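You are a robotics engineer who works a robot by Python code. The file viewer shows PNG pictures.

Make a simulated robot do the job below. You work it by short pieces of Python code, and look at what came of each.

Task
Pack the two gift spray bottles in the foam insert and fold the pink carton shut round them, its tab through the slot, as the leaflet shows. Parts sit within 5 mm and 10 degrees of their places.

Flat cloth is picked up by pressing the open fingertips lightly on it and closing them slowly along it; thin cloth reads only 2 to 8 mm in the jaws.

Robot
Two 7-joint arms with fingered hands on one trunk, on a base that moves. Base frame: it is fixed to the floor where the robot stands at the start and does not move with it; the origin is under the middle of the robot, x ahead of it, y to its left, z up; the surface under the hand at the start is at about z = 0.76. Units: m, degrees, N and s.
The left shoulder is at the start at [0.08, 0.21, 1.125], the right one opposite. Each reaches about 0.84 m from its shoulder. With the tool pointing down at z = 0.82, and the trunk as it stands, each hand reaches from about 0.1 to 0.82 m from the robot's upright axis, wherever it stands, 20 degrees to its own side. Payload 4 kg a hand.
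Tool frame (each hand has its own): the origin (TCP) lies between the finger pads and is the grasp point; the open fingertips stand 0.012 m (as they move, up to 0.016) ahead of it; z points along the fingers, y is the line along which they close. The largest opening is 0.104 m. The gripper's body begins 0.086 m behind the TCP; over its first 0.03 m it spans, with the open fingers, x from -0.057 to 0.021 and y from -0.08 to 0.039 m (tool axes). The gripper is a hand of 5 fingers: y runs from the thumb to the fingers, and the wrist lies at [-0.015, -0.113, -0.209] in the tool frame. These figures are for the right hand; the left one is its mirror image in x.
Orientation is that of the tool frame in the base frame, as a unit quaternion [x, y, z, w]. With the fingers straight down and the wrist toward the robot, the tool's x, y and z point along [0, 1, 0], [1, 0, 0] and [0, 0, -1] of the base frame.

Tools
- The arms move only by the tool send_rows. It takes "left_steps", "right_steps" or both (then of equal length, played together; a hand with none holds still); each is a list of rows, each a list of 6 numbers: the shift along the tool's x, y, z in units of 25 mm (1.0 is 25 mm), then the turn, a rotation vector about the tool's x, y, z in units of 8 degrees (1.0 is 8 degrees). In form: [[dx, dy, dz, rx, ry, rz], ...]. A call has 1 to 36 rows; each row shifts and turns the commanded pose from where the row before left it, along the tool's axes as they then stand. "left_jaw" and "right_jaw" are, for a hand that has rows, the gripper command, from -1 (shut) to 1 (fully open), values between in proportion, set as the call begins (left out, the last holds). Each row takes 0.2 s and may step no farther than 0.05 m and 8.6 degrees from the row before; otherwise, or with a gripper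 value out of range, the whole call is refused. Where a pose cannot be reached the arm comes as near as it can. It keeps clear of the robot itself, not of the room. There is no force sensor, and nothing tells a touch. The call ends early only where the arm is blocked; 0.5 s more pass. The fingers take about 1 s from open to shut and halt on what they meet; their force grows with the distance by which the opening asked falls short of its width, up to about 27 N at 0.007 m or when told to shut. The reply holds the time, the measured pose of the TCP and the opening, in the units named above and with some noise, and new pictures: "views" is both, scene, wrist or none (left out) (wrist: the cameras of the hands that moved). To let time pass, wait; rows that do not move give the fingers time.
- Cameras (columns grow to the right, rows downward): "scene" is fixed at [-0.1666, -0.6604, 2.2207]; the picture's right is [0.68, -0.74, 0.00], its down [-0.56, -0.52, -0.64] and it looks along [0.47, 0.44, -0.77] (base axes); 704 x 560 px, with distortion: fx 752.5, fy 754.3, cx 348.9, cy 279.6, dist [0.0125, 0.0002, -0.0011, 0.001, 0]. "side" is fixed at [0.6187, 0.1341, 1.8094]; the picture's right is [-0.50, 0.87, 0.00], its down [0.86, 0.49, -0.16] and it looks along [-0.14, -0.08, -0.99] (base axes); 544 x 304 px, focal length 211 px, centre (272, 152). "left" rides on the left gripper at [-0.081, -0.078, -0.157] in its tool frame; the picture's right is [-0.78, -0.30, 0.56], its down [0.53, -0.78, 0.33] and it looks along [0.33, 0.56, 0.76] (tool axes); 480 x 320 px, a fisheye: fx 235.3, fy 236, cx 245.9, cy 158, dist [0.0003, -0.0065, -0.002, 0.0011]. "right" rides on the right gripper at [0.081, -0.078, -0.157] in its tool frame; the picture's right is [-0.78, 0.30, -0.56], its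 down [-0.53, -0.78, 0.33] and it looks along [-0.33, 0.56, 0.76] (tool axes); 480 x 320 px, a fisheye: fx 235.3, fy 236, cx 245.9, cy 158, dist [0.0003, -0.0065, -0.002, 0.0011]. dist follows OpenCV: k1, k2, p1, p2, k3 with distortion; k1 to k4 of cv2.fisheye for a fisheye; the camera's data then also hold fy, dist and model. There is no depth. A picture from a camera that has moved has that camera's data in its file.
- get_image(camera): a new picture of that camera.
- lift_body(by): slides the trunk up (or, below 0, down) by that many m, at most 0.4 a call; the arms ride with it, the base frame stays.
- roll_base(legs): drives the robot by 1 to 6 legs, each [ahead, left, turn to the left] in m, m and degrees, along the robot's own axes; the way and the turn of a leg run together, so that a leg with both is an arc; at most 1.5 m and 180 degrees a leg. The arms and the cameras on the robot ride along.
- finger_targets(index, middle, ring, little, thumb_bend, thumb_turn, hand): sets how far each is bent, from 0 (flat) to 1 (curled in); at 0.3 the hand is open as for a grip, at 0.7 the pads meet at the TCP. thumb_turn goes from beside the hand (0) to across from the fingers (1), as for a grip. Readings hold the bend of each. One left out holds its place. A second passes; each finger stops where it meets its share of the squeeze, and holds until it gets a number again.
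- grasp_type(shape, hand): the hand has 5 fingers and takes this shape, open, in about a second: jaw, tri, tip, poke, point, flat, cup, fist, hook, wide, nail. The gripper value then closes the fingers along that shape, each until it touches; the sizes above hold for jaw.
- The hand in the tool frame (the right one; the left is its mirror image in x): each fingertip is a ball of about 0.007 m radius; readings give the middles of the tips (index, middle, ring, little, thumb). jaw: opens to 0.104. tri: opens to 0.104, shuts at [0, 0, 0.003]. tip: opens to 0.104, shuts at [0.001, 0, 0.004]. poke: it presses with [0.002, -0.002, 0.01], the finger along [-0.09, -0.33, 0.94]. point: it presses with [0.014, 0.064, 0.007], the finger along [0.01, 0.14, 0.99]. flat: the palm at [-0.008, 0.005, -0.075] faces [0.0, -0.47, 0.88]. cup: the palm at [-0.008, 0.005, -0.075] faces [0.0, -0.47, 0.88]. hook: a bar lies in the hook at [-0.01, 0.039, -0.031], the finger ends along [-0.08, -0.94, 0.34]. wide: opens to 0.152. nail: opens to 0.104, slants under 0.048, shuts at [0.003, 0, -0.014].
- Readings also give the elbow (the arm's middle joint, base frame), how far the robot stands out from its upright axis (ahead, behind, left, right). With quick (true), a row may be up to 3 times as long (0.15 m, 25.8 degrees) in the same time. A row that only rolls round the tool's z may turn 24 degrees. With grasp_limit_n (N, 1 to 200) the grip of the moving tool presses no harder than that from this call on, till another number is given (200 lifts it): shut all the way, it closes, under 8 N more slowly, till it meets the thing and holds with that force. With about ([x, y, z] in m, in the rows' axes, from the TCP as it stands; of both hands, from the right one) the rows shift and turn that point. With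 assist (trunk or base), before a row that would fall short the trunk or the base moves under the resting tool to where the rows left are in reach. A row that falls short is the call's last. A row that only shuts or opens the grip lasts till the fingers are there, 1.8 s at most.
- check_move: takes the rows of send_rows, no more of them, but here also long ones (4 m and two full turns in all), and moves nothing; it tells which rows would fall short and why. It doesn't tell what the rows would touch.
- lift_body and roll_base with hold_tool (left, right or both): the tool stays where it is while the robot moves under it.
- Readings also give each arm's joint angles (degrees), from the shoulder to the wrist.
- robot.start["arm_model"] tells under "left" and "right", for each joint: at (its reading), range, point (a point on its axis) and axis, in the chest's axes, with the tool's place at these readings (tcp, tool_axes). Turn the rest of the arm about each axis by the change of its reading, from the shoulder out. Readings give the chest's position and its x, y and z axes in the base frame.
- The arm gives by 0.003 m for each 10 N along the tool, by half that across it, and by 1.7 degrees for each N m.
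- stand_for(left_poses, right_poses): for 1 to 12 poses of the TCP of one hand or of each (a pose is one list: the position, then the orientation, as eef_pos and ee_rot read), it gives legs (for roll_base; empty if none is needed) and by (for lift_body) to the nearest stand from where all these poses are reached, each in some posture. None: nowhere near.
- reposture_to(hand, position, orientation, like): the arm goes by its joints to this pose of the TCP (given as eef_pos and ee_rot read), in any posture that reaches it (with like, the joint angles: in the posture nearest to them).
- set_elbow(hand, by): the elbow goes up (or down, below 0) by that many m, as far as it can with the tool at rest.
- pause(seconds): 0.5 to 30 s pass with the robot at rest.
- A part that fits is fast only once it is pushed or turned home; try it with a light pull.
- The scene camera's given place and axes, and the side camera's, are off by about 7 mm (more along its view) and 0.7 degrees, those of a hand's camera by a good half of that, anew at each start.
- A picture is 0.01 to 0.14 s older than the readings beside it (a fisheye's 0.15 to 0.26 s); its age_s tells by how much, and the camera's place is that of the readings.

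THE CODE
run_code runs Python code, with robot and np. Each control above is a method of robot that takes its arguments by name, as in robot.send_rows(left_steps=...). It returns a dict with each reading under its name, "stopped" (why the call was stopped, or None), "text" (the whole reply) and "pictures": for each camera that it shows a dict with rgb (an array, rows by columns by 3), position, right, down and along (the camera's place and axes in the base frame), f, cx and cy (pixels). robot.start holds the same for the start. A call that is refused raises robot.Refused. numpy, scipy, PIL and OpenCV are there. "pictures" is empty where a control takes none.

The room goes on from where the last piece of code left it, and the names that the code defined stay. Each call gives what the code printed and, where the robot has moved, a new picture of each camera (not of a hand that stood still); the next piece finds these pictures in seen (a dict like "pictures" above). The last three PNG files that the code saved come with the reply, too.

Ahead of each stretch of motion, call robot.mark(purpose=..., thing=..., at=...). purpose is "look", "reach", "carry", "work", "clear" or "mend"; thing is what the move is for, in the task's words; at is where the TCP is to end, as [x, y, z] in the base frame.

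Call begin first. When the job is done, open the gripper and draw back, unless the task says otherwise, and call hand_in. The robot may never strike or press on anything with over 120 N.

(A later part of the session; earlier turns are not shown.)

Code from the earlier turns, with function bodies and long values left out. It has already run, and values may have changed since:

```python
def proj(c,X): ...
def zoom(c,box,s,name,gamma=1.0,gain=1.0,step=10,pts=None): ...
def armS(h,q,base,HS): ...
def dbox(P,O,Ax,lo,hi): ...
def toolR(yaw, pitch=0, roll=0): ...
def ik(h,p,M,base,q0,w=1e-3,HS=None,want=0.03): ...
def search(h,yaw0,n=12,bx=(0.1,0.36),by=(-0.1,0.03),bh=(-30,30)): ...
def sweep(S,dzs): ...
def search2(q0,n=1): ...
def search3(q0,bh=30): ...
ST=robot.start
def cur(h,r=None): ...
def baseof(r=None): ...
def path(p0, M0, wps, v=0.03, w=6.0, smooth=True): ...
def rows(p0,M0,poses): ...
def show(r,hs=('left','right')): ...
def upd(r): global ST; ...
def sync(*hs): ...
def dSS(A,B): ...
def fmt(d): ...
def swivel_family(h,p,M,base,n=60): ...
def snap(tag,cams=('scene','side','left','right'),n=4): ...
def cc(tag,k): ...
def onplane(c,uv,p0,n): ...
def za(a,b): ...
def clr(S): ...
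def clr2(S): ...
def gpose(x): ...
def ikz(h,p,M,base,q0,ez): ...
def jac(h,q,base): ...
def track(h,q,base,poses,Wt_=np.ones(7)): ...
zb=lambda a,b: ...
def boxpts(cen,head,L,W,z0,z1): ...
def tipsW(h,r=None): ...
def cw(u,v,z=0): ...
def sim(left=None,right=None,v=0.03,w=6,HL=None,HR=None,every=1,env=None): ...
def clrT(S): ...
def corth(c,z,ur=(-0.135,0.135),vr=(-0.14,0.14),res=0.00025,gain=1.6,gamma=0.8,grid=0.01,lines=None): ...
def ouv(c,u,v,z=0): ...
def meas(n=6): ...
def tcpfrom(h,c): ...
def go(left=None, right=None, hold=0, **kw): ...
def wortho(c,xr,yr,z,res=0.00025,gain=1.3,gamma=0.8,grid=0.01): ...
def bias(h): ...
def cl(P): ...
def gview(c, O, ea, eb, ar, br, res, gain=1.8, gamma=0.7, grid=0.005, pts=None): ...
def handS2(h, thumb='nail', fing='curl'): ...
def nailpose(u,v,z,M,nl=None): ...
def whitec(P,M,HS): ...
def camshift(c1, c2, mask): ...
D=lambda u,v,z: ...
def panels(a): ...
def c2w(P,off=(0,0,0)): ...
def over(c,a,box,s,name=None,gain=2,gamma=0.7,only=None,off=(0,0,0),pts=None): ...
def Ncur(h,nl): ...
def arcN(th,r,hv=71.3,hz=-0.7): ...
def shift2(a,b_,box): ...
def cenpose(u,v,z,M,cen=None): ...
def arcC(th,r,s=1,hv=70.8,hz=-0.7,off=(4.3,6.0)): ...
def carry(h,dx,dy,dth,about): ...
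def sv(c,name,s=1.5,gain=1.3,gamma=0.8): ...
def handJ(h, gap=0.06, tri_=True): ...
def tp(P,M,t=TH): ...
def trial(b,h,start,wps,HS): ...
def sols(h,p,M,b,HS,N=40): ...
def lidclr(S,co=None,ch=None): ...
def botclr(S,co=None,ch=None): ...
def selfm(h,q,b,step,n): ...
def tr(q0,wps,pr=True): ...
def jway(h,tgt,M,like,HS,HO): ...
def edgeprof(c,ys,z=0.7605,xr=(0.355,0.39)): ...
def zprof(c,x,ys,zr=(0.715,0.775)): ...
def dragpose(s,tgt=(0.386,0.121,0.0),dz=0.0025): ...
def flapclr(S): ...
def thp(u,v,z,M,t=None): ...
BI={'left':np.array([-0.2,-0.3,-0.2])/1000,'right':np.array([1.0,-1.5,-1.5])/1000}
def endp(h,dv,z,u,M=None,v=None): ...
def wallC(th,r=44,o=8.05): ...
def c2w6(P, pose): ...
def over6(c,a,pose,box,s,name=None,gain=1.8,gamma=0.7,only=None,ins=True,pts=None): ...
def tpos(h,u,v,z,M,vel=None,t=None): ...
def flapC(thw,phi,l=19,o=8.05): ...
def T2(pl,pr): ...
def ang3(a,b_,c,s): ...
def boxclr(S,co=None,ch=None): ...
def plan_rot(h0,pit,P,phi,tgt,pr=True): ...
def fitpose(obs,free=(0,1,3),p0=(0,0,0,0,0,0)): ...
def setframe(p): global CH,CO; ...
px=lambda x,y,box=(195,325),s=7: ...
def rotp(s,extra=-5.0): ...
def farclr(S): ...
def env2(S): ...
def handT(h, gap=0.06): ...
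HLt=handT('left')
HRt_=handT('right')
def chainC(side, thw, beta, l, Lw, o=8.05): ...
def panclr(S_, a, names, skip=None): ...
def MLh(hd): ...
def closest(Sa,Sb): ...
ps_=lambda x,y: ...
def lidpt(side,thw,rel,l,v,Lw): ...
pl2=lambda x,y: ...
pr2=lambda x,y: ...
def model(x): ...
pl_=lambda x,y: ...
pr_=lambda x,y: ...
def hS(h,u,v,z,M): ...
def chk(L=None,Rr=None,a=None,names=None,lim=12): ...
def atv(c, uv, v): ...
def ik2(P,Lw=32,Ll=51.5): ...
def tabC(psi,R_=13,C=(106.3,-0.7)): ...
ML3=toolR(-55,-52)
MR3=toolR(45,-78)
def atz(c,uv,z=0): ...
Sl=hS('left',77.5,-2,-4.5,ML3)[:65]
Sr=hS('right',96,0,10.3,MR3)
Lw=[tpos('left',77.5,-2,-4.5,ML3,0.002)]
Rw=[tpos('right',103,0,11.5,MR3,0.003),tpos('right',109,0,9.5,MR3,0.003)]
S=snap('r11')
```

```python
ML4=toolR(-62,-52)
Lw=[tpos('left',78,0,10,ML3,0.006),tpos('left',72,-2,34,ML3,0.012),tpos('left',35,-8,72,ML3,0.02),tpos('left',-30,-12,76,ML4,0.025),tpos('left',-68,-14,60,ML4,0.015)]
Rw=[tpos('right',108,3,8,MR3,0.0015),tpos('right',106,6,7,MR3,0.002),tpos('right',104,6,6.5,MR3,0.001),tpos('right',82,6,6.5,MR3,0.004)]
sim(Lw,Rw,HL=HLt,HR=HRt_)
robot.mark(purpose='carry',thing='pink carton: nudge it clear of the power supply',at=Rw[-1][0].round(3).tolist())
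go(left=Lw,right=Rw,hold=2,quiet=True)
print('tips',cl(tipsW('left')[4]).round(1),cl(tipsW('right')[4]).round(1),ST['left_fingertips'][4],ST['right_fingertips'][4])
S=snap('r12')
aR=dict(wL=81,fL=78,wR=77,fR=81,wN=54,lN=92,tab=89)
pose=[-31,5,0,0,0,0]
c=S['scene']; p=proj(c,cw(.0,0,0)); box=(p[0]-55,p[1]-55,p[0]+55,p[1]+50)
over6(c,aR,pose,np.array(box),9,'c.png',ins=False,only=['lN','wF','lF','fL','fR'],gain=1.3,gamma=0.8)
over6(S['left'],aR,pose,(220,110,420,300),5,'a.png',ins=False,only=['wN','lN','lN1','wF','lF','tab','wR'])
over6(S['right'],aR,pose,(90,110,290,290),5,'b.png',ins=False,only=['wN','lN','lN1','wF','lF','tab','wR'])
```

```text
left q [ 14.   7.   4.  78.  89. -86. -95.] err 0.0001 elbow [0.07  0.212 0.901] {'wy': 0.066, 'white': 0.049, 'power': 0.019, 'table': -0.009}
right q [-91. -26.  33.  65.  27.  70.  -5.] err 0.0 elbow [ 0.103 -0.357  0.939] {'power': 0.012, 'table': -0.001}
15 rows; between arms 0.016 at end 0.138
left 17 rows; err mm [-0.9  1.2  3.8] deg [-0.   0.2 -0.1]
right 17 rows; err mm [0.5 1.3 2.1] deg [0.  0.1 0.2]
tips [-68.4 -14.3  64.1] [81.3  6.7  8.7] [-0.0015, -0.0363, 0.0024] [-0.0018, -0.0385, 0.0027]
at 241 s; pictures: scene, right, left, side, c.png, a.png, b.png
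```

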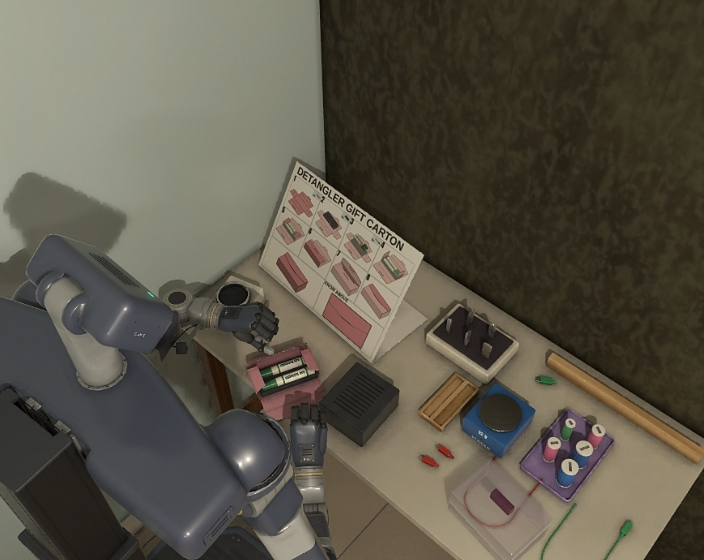

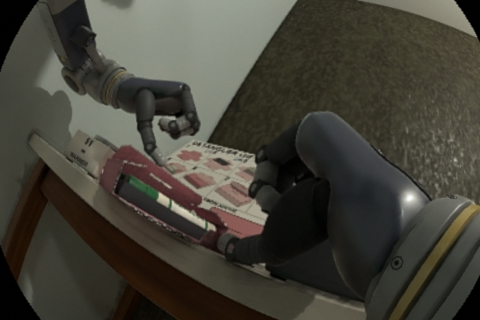

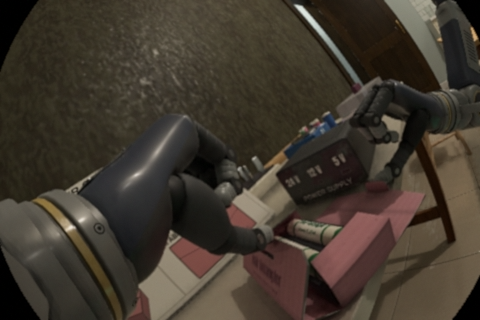

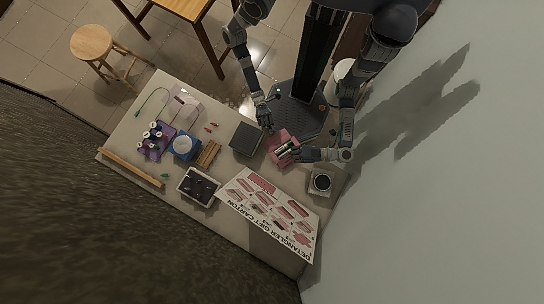

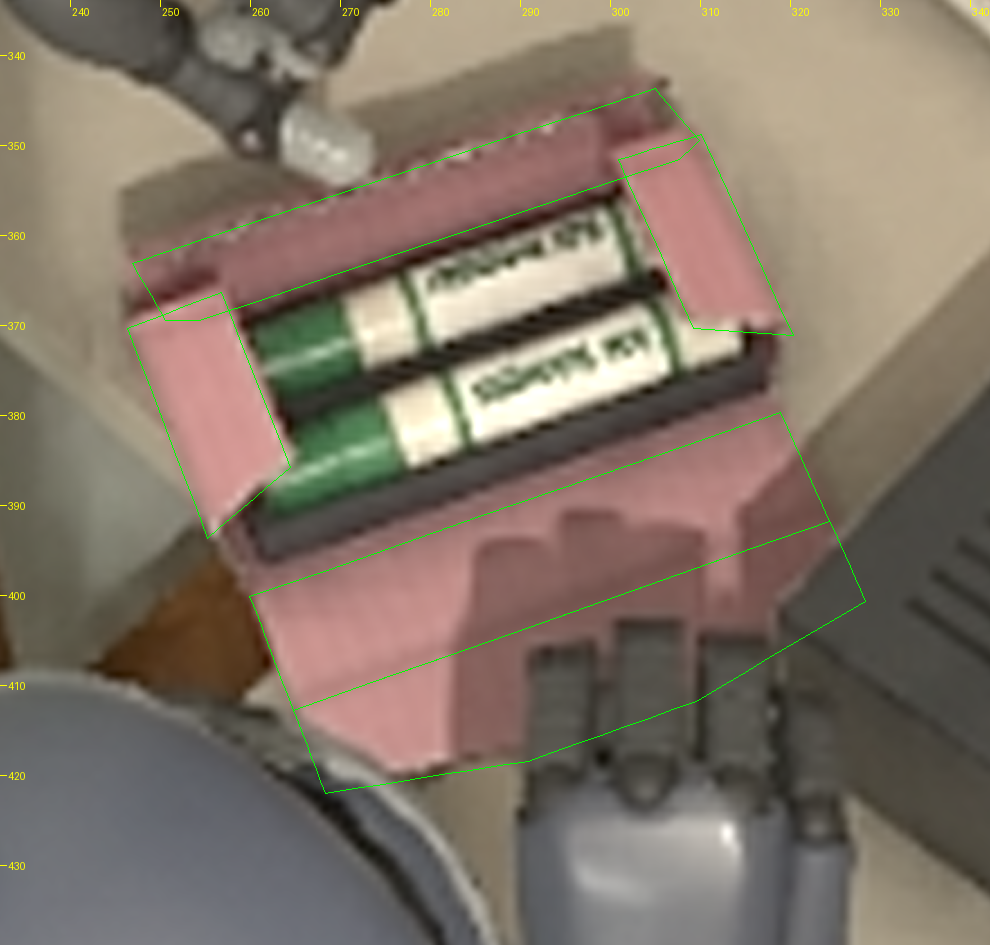

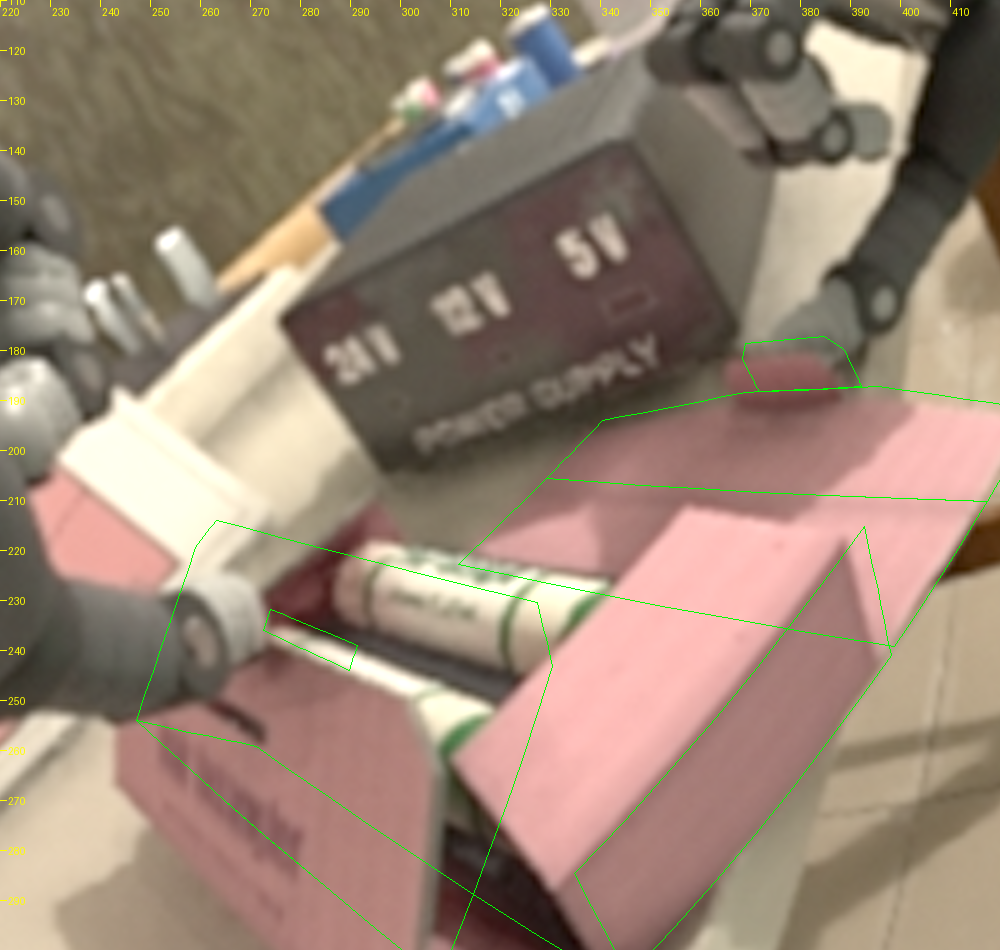

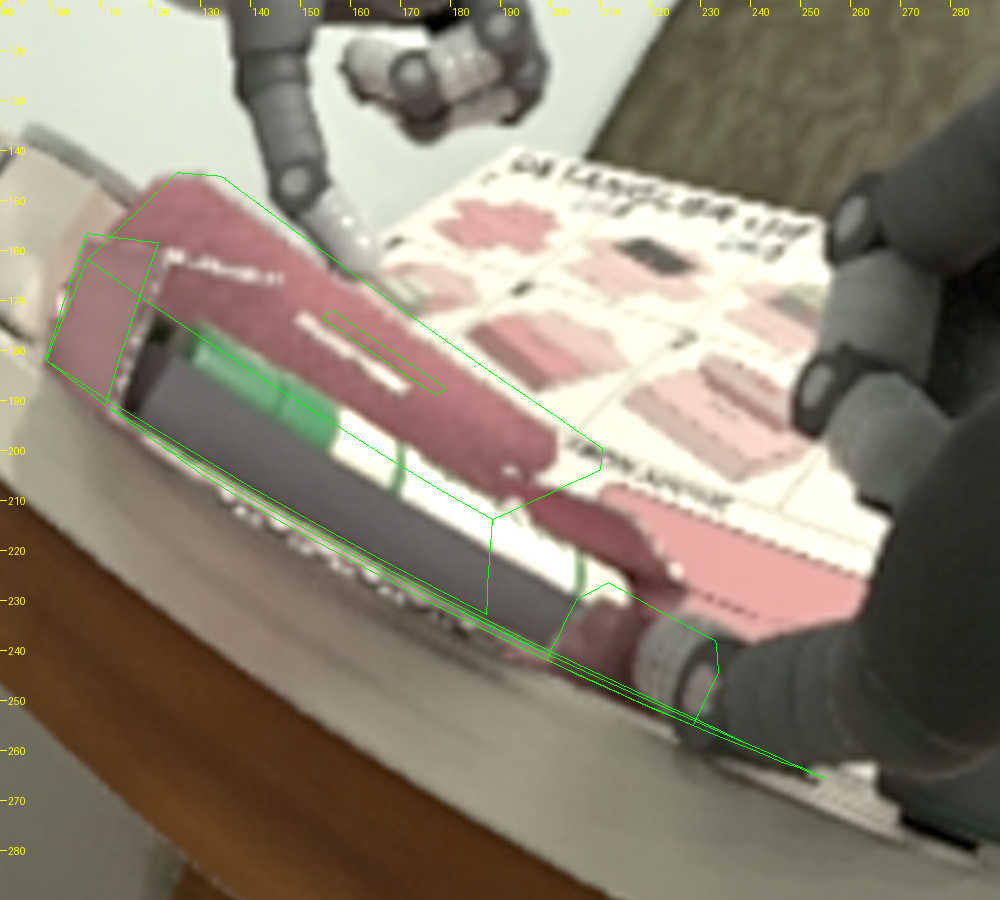

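```python
pz=fitpose([(S['scene'],[33.3,-78.7,28.5],(255.5,393)),(S['scene'],[-33.3,-78.7,28.5],(246.5,370.3)),(S['scene'],[35.2,-72,0],(260,400)),(S['scene'],[35.2,71.2,0],(319,379.5)),(S['scene'],[-33.3,76,29],(309.3,348.3)),(S['scene'],[70.2,-71.4,0],(264.5,413))],p0=(-31,5,0,0,0,0))
setframe(pz)
print('c44',T2((308,263),(122,145))); print('c51',T2((303,251),(130,145.5))); print('slot-',T2((272,257),(150,173)))
print('ew top far',T2((388.5,217.5),(124,161))); print('flap tip far',T2((357,211),(146,165.5))); print('ew top near',T2((331,287.5),(108,157)))
print('tab root R',T2((388,190),(200,241)),'lid corner',atz(S['left'],(424,193)))
print('tips',cl(tipsW('left')[4]).round(1),cl(tipsW('right')[4]).round(1))
zoom(S['left'],(230,215,370,320),7.5,'a.png',gain=1.8,gamma=0.7)
zoom(S['right'],(95,130,215,230),8.5,'b.png',gain=1.8,gamma=0.7)
```

```text
fit [-31.6   4.8   0.    0.3   0.    0. ] res [-0.2  0.6 -0.3  0.  -0.4  0.   0.  -0.4  0.6  0.2  0.3 -0.5]
CO [0.4319 0.0957 0.    ] CH -115.15
c44 (array([-36.6, -70.2,  50.4]), array([0.2, 0.3]), array([ 0.2, -0.1]))
c51 (array([-32.6, -62.4,  55. ]), array([0.1, 0.2]), array([ 0.1, -0.1]))
slot- (array([-44.3, -17.3,  44.1]), array([0.2, 0.5]), array([ 0.3, -0.2]))
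ew top far (array([ 31.6, -75.3,  28.1]), array([-0.1, -0.2]), array([-0.2,  0.1]))
flap tip far (array([ 24.9, -51.8,  38.3]), array([0.4, 0.7]), array([ 0.6, -0.3]))
ew top near (array([-35.9, -77.3,  28.7]), array([-0.2, -0.3]), array([-0.2,  0.1]))
tab root R (array([101.7, -13.9,  -0.2]), array([-0.1, -0.3]), array([-0.4,  0.3])) lid corner [ 93.4 -68.1   0. ]
tips [-36.9 -18.9  64.1] [113.    1.3   8.7]
at 241 s; pictures: a.png, b.png
```

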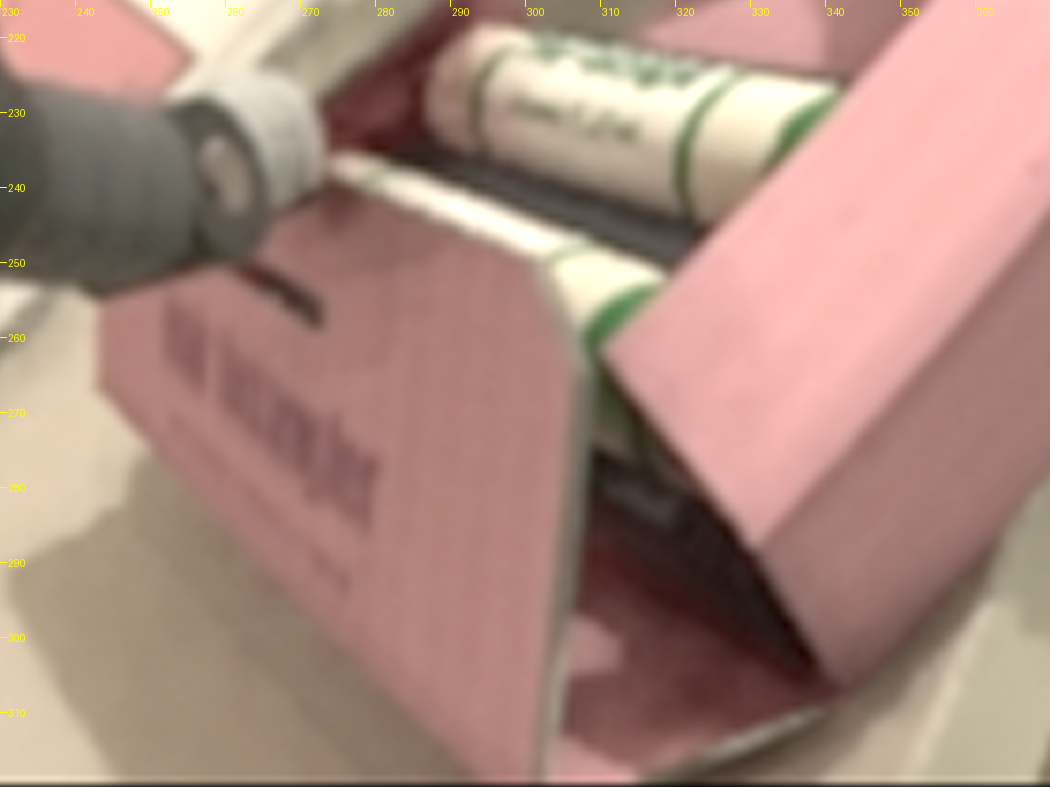

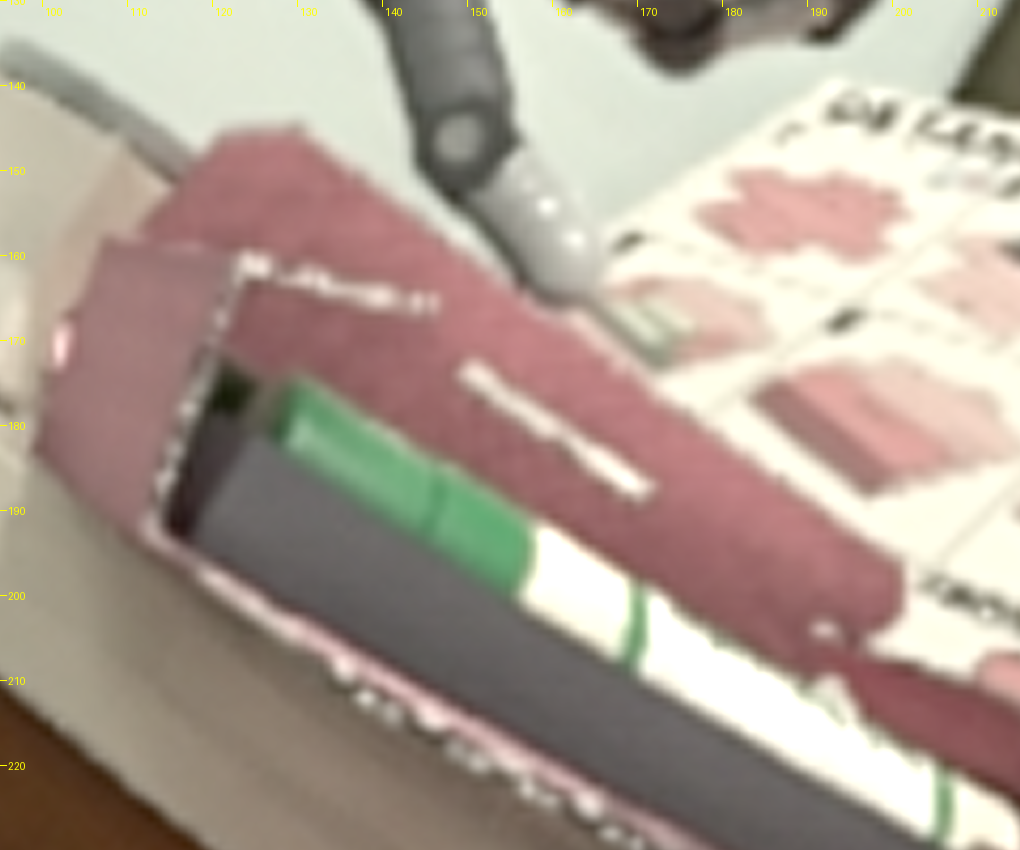

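```python
ML5=toolR(-55,-52); MR1=toolR(35,-60); BI['left']=np.array([-0.001,0.001,0.0035]); BI['right']=np.array([0.0003,0.0005,0.0015])
Rw=[tpos('right',116,1,12,MR3,0.004),tpos('right',112,-6,27,toolR(42,-74),0.008),tpos('right',62,-20,22,MR1,0.018),tpos('right',50,-20,10,MR1,0.009),tpos('right',50,-20,0,MR1,0.005)]
Lw=[tpos('left',-48,-20,66,ML4,0.007),tpos('left',-72,-22,44,ML5,0.011),tpos('left',-77,-22,23,ML5,0.007),tpos('left',-74,-22,19.5,ML5,0.002)]
Lw2=[tpos('left',-68,-22,20,ML5,0.004),tpos('left',-61.5,-22,25.7,ML5,0.004),tpos('left',-53.5,-22,30.8,ML5,0.004),tpos('left',-45,-22,33.8,ML5,0.004),tpos('left',-39,-22,34.5,ML5,0.003)]
sim(Lw,Rw,HL=HLt,HR=HRt_); q=sim(Lw+Lw2,Rw,HL=HLt,HR=HRt_)
chk((-72,-22,19.5,ML5),(50,-20,7.7,MR1),dict(aR,wN=35,lN=94))
chk((-14,-22,39.4,ML5),(50,-20,7.7,MR1),dict(aR,wN=90,lN=90,fL=95,fR=98))
```

```text
left q [  16.    7.    7.   69.   89.  -84. -104.] err 0.0 elbow [0.076 0.212 0.902] {'wy': 0.039, 'white': 0.006, 'table': 0.009}
right q [-74. -17.  20.  79.  42.  40. -31.] err 0.0 elbow [ 0.072 -0.314  0.921] {'power': 0.013, 'table': -0.008}
13 rows; between arms 0.083 at end 0.083
left q [  13.    2.    5.   77.   91.  -79. -101.] err 0.0 elbow [0.047 0.202 0.902] {'wy': 0.039, 'white': 0.006, 'table': 0.009}
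right q [-74. -17.  20.  79.  42.  40. -31.] err 0.0 elbow [ 0.072 -0.314  0.921] {'power': 0.013, 'table': -0.009}
27 rows; between arms 0.054 at end 0.054
l {'wN': 10.1, 'lN': 10.1} {'white': 10, 'table': 13, 'lid': 13} | r {'wF': 4.5, 'lF': 6.7} {'table': 1, 'lid': 10, 'box': 9, 'far': 1} | hands (np.float64(0.08), array([-57.,  -9.,  95.]), array([ 39., -23.,  85.]))
l {'lN': 6.1} {'box': -10} | r {'wF': 4.5, 'lF': 6.7} {'table': 1, 'lid': 10, 'box': 9, 'far': 1} | hands (np.float64(0.029), array([ -4., -19., 101.]), array([ 39., -23.,  85.]))
at 241 s; pictures: none, as the robot has not moved
```

```python
for M in[toolR(-45,-48),toolR(-48,-45),toolR(-42,-52),toolR(-50,-42)]:
    Lw=[tpos('left',-48,-20,66,ML4,0.007),tpos('left',-72,-22,44,M,0.011),tpos('left',-77,-22,23,M,0.007),tpos('left',-74,-22,19.5,M,0.002)]
    sim(Lw,Rw,HL=HLt,HR=HRt_); chk((-72,-22,19.5,M),None,dict(aR,wN=35,lN=94))
```

```text
left q [  14.    0.    6.   79.   88.  -70. -100.] err 0.0 elbow [0.04  0.199 0.902] {'wy': 0.056, 'white': 0.015, 'table': 0.009}
right q [-74. -17.  20.  79.  42.  40. -31.] err 0.0 elbow [ 0.072 -0.314  0.921] {'power': 0.013, 'table': -0.008}
13 rows; between arms 0.085 at end 0.085
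l {'wN': 8.7, 'lN': 8.7} {'white': 19, 'table': 13, 'lid': 13}
left q [ 14.   2.   6.  79.  84. -73. -97.] err 0.0 elbow [0.05  0.203 0.902] {'wy': 0.056, 'white': 0.017, 'table': 0.009}
right q [-74. -17.  20.  79.  42.  40. -31.] err 0.0 elbow [ 0.072 -0.314  0.921] {'power': 0.013, 'table': -0.008}
13 rows; between arms 0.083 at end 0.083
l {'wN': 9.4, 'lN': 9.4} {'white': 21, 'table': 13, 'lid': 13}
left q [  14.   -2.    6.   78.   95.  -69. -105.] err 0.0 elbow [0.031 0.196 0.903] {'wy': 0.056, 'white': 0.013, 'table': 0.009}
right q [-74. -17.  20.  79.  42.  40. -31.] err 0.0 elbow [ 0.072 -0.314  0.921] {'power': 0.013, 'table': -0.008}
13 rows; between arms 0.087 at end 0.087
l {'wN': 7.8, 'lN': 7.8} {'white': 18, 'table': 13, 'lid': 13}
left q [ 14.   4.   5.  79.  80. -74. -94.] err 0.0 elbow [0.057 0.206 0.901] {'wy': 0.056, 'white': 0.021, 'table': 0.009}
right q [-74. -17.  20.  79.  42.  40. -31.] err 0.0 elbow [ 0.072 -0.314  0.921] {'power': 0.013, 'table': -0.008}
13 rows; between arms 0.082 at end 0.082
l {'wN': 9.9, 'lN': 9.9} {'white': 24, 'table': 13, 'lid': 13}
at 241 s; pictures: none, as the robot has not moved
```

```python
ML5=toolR(-48,-47); ML6=toolR(-52,-56)
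Mi=lambda f: toolR(-48-4*f,-47-9*f)
Lw=[tpos('left',-48,-20,66,ML4,0.007),tpos('left',-72,-22,44,ML5,0.011),tpos('left',-77,-22,23,ML5,0.007),tpos('left',-74,-22,19.5,ML5,0.002)]
Lw2=[tpos('left',-68,-22,20,ML5,0.004),tpos('left',-61.5,-22,25.7,Mi(.2),0.004),tpos('left',-53.5,-22,30.8,Mi(.5),0.004),tpos('left',-45,-22,33.8,Mi(.8),0.004),tpos('left',-40,-22,34.5,ML6,0.003)]
sim(Lw+Lw2,Rw,HL=HLt,HR=HRt_)
robot.mark(purpose='work',thing='near wall and slot lid of the pink carton: fold shut',at=Lw2[-1][0].round(3).tolist())
go(left=Lw+Lw2,right=Rw,hold=2,quiet=True)
print('tips',cl(tipsW('left')[4]).round(1),cl(tipsW('right')[4]).round(1),ST['left_fingertips'][4],ST['right_fingertips'][4])
S=snap('r13')
a=dict(wL=84,fL=92,wR=80,fR=96,wN=88,lN=90,tab=89); pose=[0,0,0,0,0,0]
over6(S['left'],a,pose,(220,120,420,310),5,'a.png',ins=False,only=['wN','lN','lN1','wF','lF','tab'])
over6(S['right'],a,pose,(100,110,320,310),4.6,'b.png',ins=False,only=['wN','lN','lN1','wF','lF','tab'])
```

```text
left q [  13.    0.    5.   76.   96.  -78. -105.] err 0.0 elbow [0.039 0.199 0.902] {'wy': 0.056, 'white': 0.015, 'table': 0.009}
right q [-74. -17.  20.  79.  42.  40. -31.] err 0.0 elbow [ 0.072 -0.314  0.921] {'power': 0.013, 'table': -0.009}
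26 rows; between arms 0.057 at end 0.057
left 28 rows; err mm [1.1 2.5 4.2] deg [ 0.5 -0.   0.2]
right 28 rows; err mm [-1.5  1.6  3.5] deg [-0.2 -0.   0.2]
tips [-48.3 -16.2  37.5] [ 48.1 -21.    5.1] [0.0063, -0.0354, 0.0031] [0.0, -0.0343, 0.0033]
at 247 s; pictures: scene, right, left, side, a.png, b.png
```

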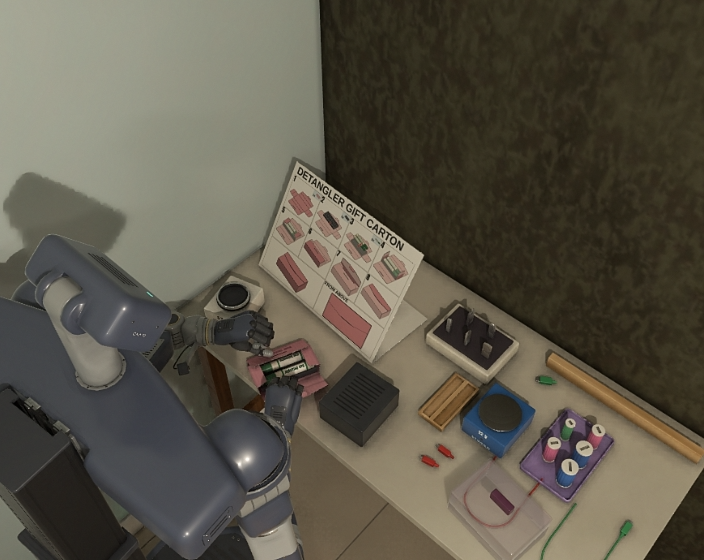

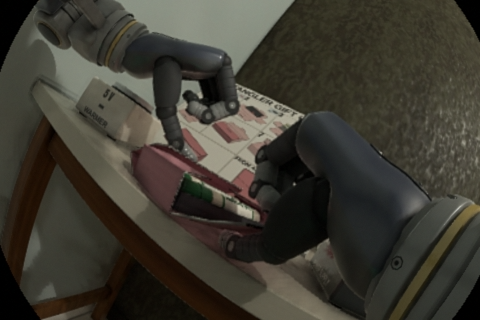

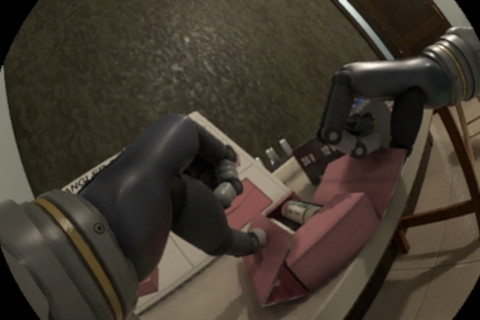

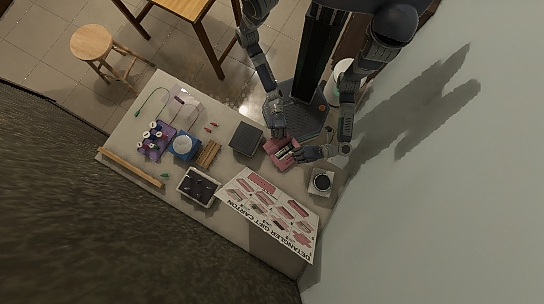

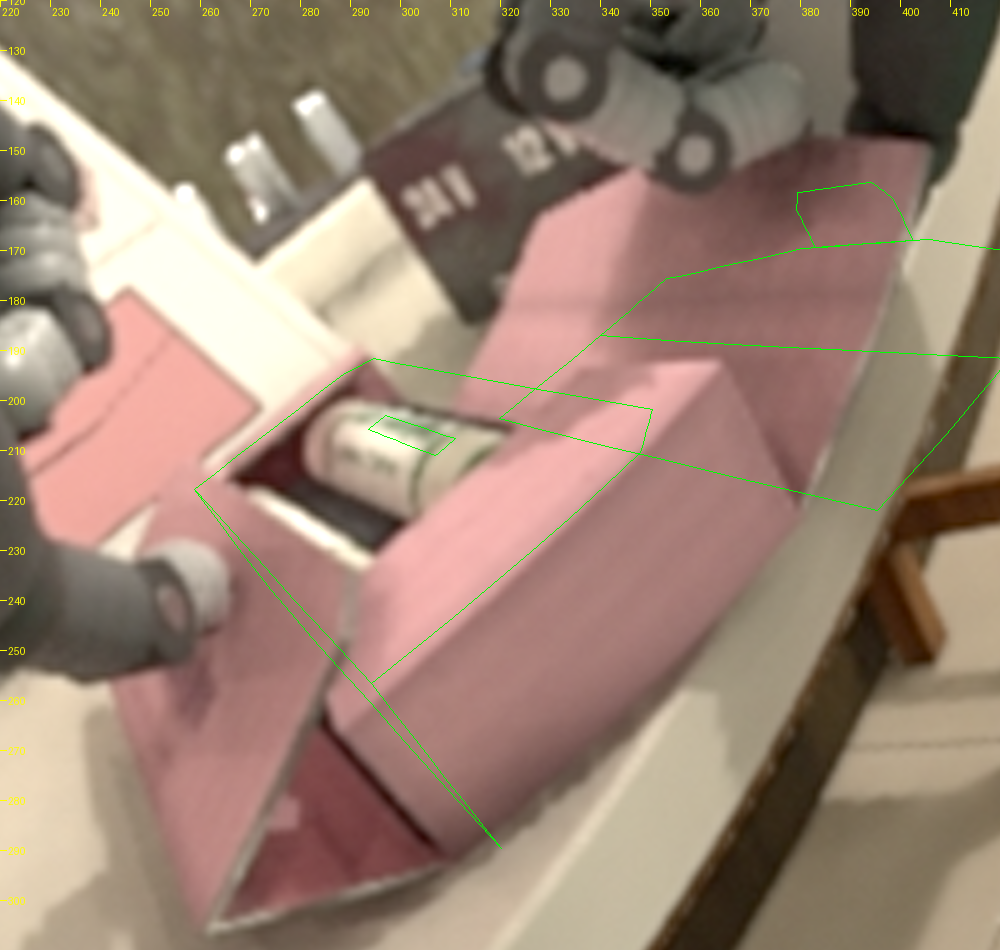

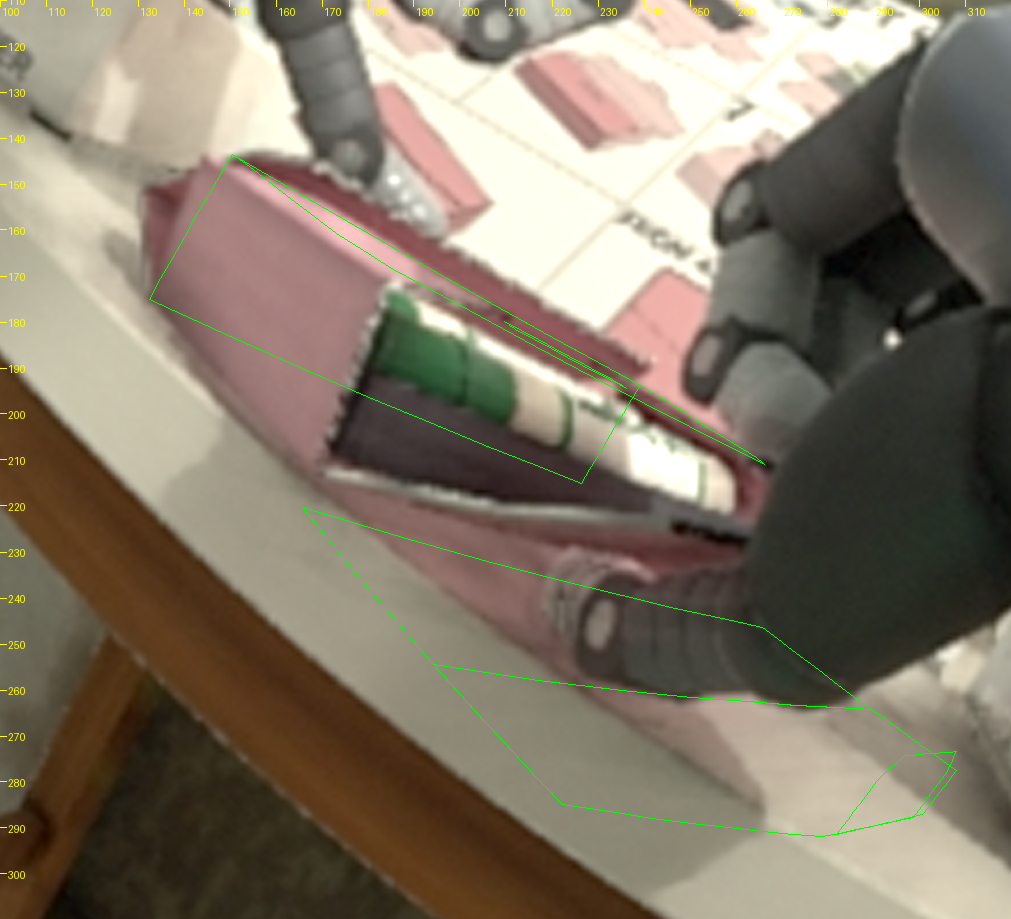

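```python
F=dict(hingeN=((261,306),(131,151)),baseN=((308,292),(133,174)),ewN=((290,267),(145,144)),ewF=((363,192),(185,173)),baseF=((380,221),(170,212)),c44=((289,242),(157,143)),c51=((289,233),(165,145)),creaseF=((398,180),(205,221)),lidF=((406,149),(245,223)))
for k,(a_,b_) in F.items(): print(k,T2(a_,b_))
c=S['scene']; p=proj(c,cw(.0,0,0)); box=(p[0]-55,p[1]-55,p[0]+55,p[1]+50)
over6(c,dict(aR,wN=20,lN=120,wF=25),[-6,0,0,0,0,0],np.array(box),9,'c.png',ins=False,only=['lN','wF','lF','fL','fR'],gain=1.3,gamma=0.8)
zoom(S['left'],(230,120,430,320),5.2,'a.png',gain=1.8,gamma=0.7)
zoom(S['right'],(115,125,315,295),5.2,'b.png',gain=1.8,gamma=0.7)
```

```text
hingeN (array([-72.1, -67.2,  12. ]), array([0.5, 1. ]), array([ 0.6, -0.3]))
baseN (array([-42.4, -67. ,  -0.5]), array([0.9, 1.4]), array([ 1.1, -0.6]))
ewN (array([-42.1, -72.9,  27.9]), array([0.1, 0.1]), array([ 0.1, -0.1]))
ewF (array([ 24.6, -68.9,  32.8]), array([1.2, 2. ]), array([ 1.9, -1.4]))
baseF (array([ 27.8, -64.9,   4.2]), array([1.1, 1.5]), array([ 1.7, -1. ]))
c44 (array([-33.8, -66.6,  36.8]), array([1.8, 3.2]), array([ 2.1, -1.5]))
c51 (array([-30.1, -60.8,  39.3]), array([1.8, 3.3]), array([ 2.2, -1.7]))
creaseF (array([ 58.6, -64.6,  17.5]), array([1.2, 1.8]), array([ 2.2, -1.6]))
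lidF (array([ 81.3, -63.1,  30.9]), array([0.7, 1.3]), array([ 1.7, -1.5]))
at 247 s; pictures: c.png, a.png, b.png
```

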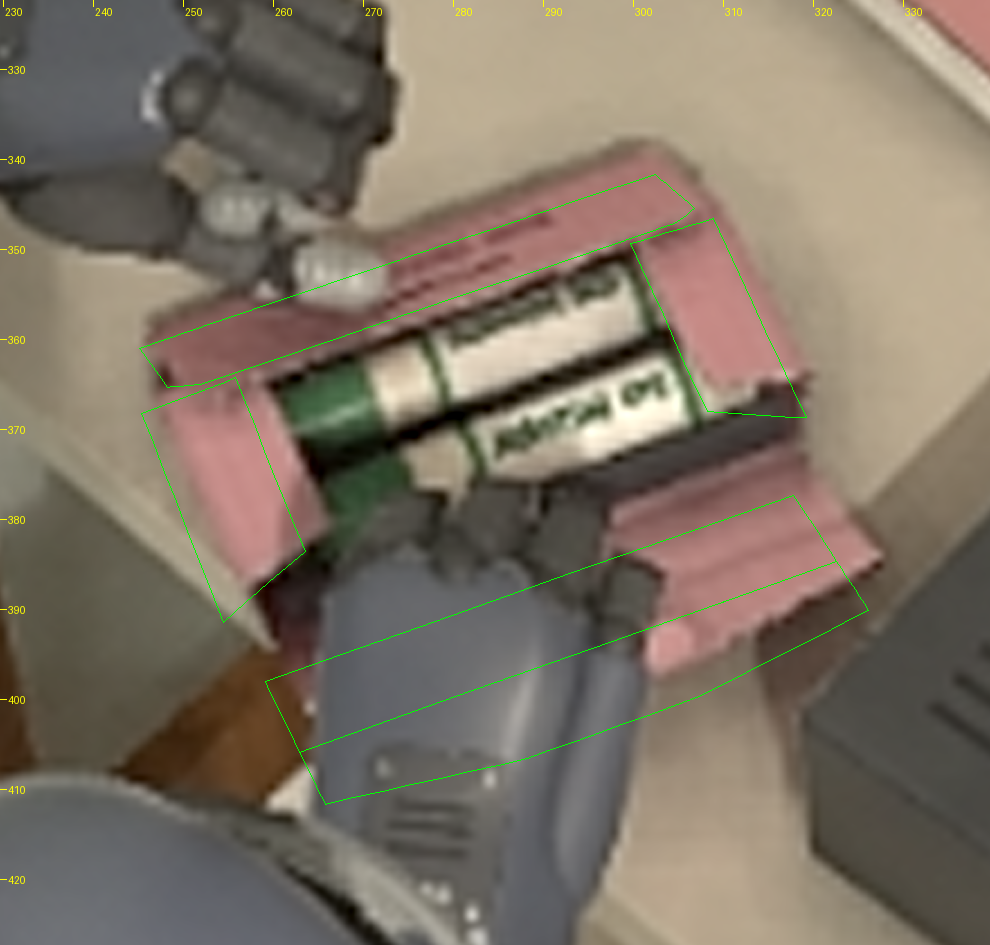

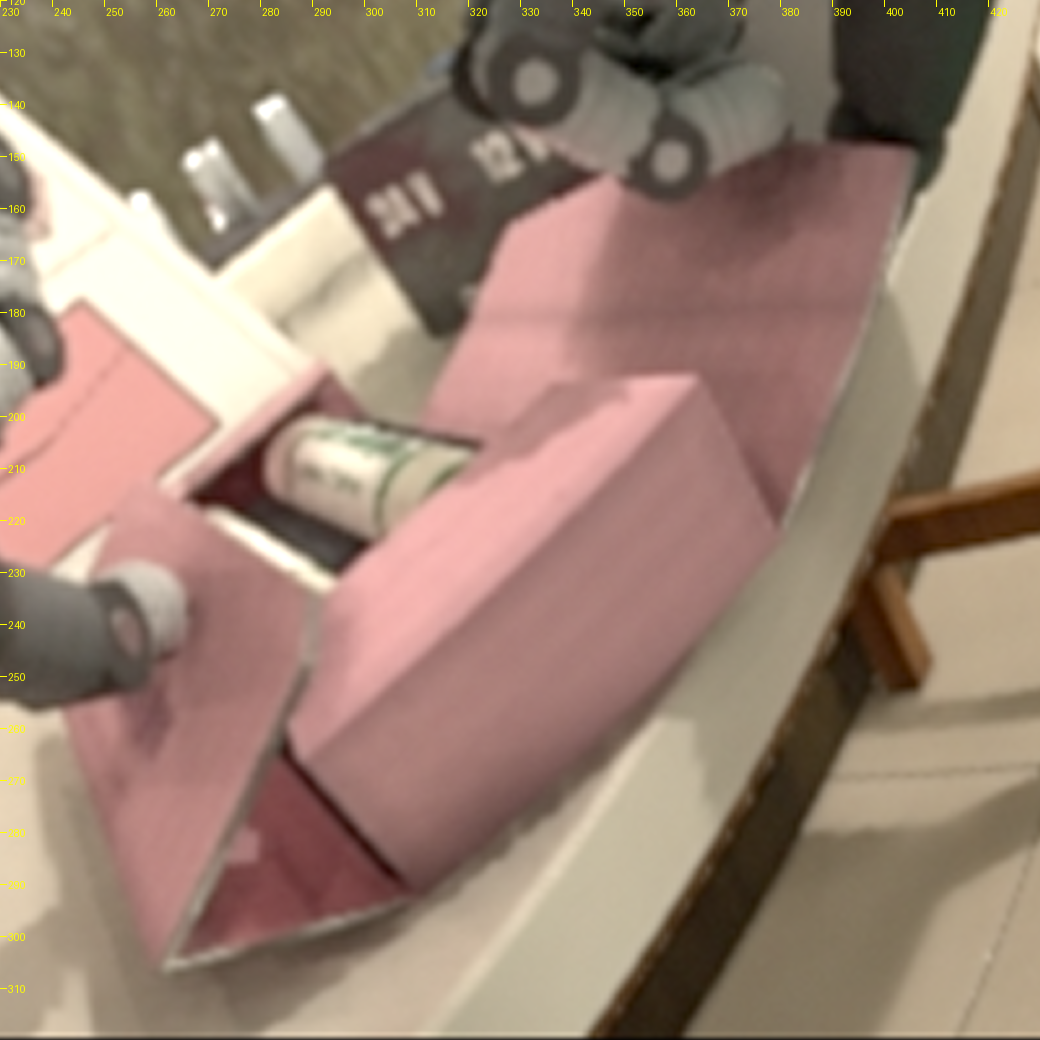

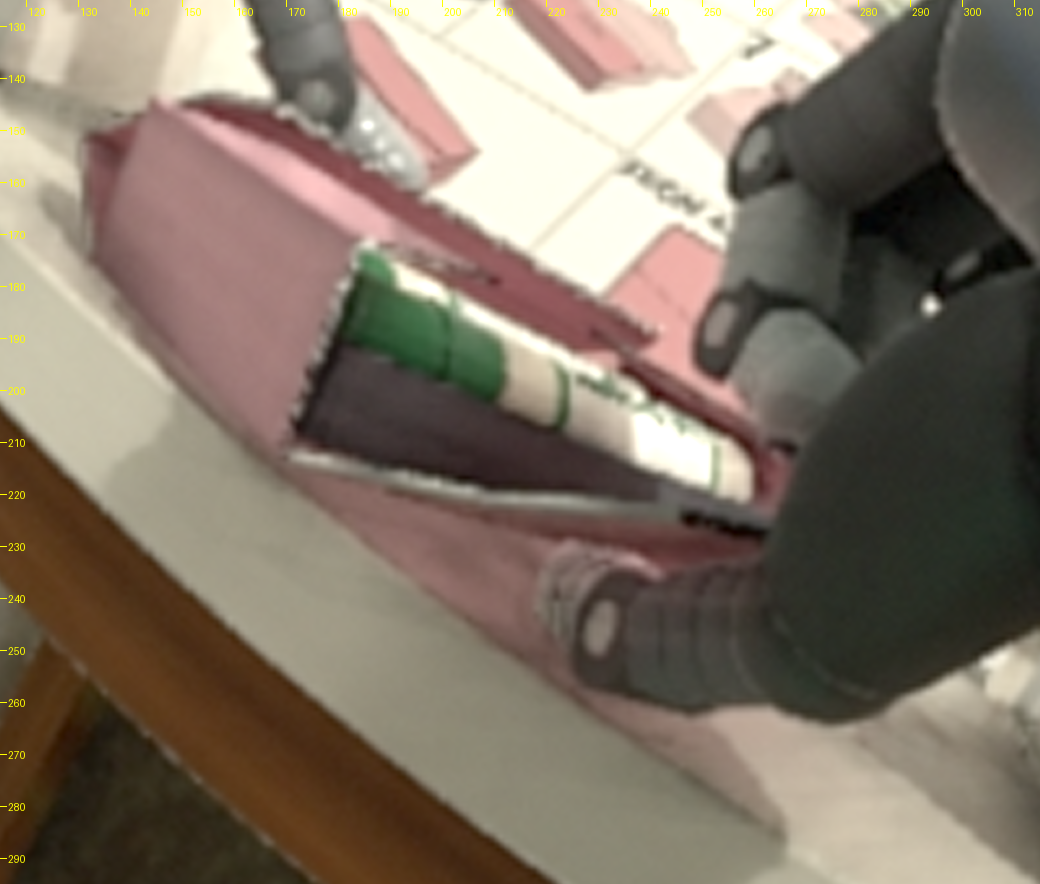

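```python
ML7=toolR(-46,-44)
Lw=[tpos('left',-50,-19,40,ML6,0.004),tpos('left',-60,-19,50,ML6,0.005),tpos('left',-74,-20,52,toolR(-49,-50),0.006),tpos('left',-86,-20,36,ML7,0.007),tpos('left',-89,-20,22,ML7,0.005)]
Rw=[tpos('right',50,-20,6.5,MR1,0.003),tpos('right',75,-25,7.5,MR1,0.009),tpos('right',108,-32,8,MR1,0.011),tpos('right',114,-33,22,MR1,0.008),tpos('right',104,-31,36,MR1,0.008),tpos('right',80,-27,36,MR1,0.01)]
sim(Lw,Rw,HL=HLt,HR=HRt_)
```

```text
left q [ 15.   3.   6.  79.  83. -72. -95.] err 0.0 elbow [0.056 0.206 0.901] {'wy': 0.058, 'white': 0.015, 'table': 0.012}
right q [-67. -25.  14.  91.  45.  38. -36.] err 0.0 elbow [ 0.051 -0.346  0.938] {'power': 0.027, 'table': -0.006}
18 rows; between arms 0.06 at end 0.131
at 247 s; pictures: none, as the robot has not moved
```

```python
robot.mark(purpose='mend',thing='pink carton: let it lie flat again and retake the hold',at=Rw[-1][0].round(3).tolist())
go(left=Lw,right=Rw,hold=2,quiet=True)
print('tips',cl(tipsW('left')[4]).round(1),cl(tipsW('right')[4]).round(1),ST['left_fingertips'][4],ST['right_fingertips'][4])
S=snap('r14')
a=dict(aR,wN=30,lN=98,wF=6); pose=[-5,4,0,1.5,0,0]
c=S['scene']; p=proj(c,cw(.0,0,0)); box=(p[0]-55,p[1]-55,p[0]+55,p[1]+50)
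over6(c,a,pose,np.array(box),9,'c.png',ins=False,only=['lN','wF','lF','fL','fR'],gain=1.3,gamma=0.8)
over6(S['left'],a,pose,(220,100,420,300),5,'a.png',ins=False,only=['wN','lN','lN1','wF','lF','tab'])
over6(S['right'],a,pose,(110,130,320,320),5,'b.png',ins=False,only=['wN','lN','lN1','wF','lF','tab'])
```

```text
left 20 rows; err mm [-0.8 -1.2  1.1] deg [-0.2  0.2 -0.6]
right 20 rows; err mm [-1.5  0.4  1.2] deg [-0.1 -0.   0.1]
tips [-87.8 -18.4  20.1] [ 81.5 -28.1  35.3] [-0.0002, -0.0375, 0.0028] [-0.0007, -0.0385, 0.003]
at 251 s; pictures: scene, right, left, side, c.png, a.png, b.png
```

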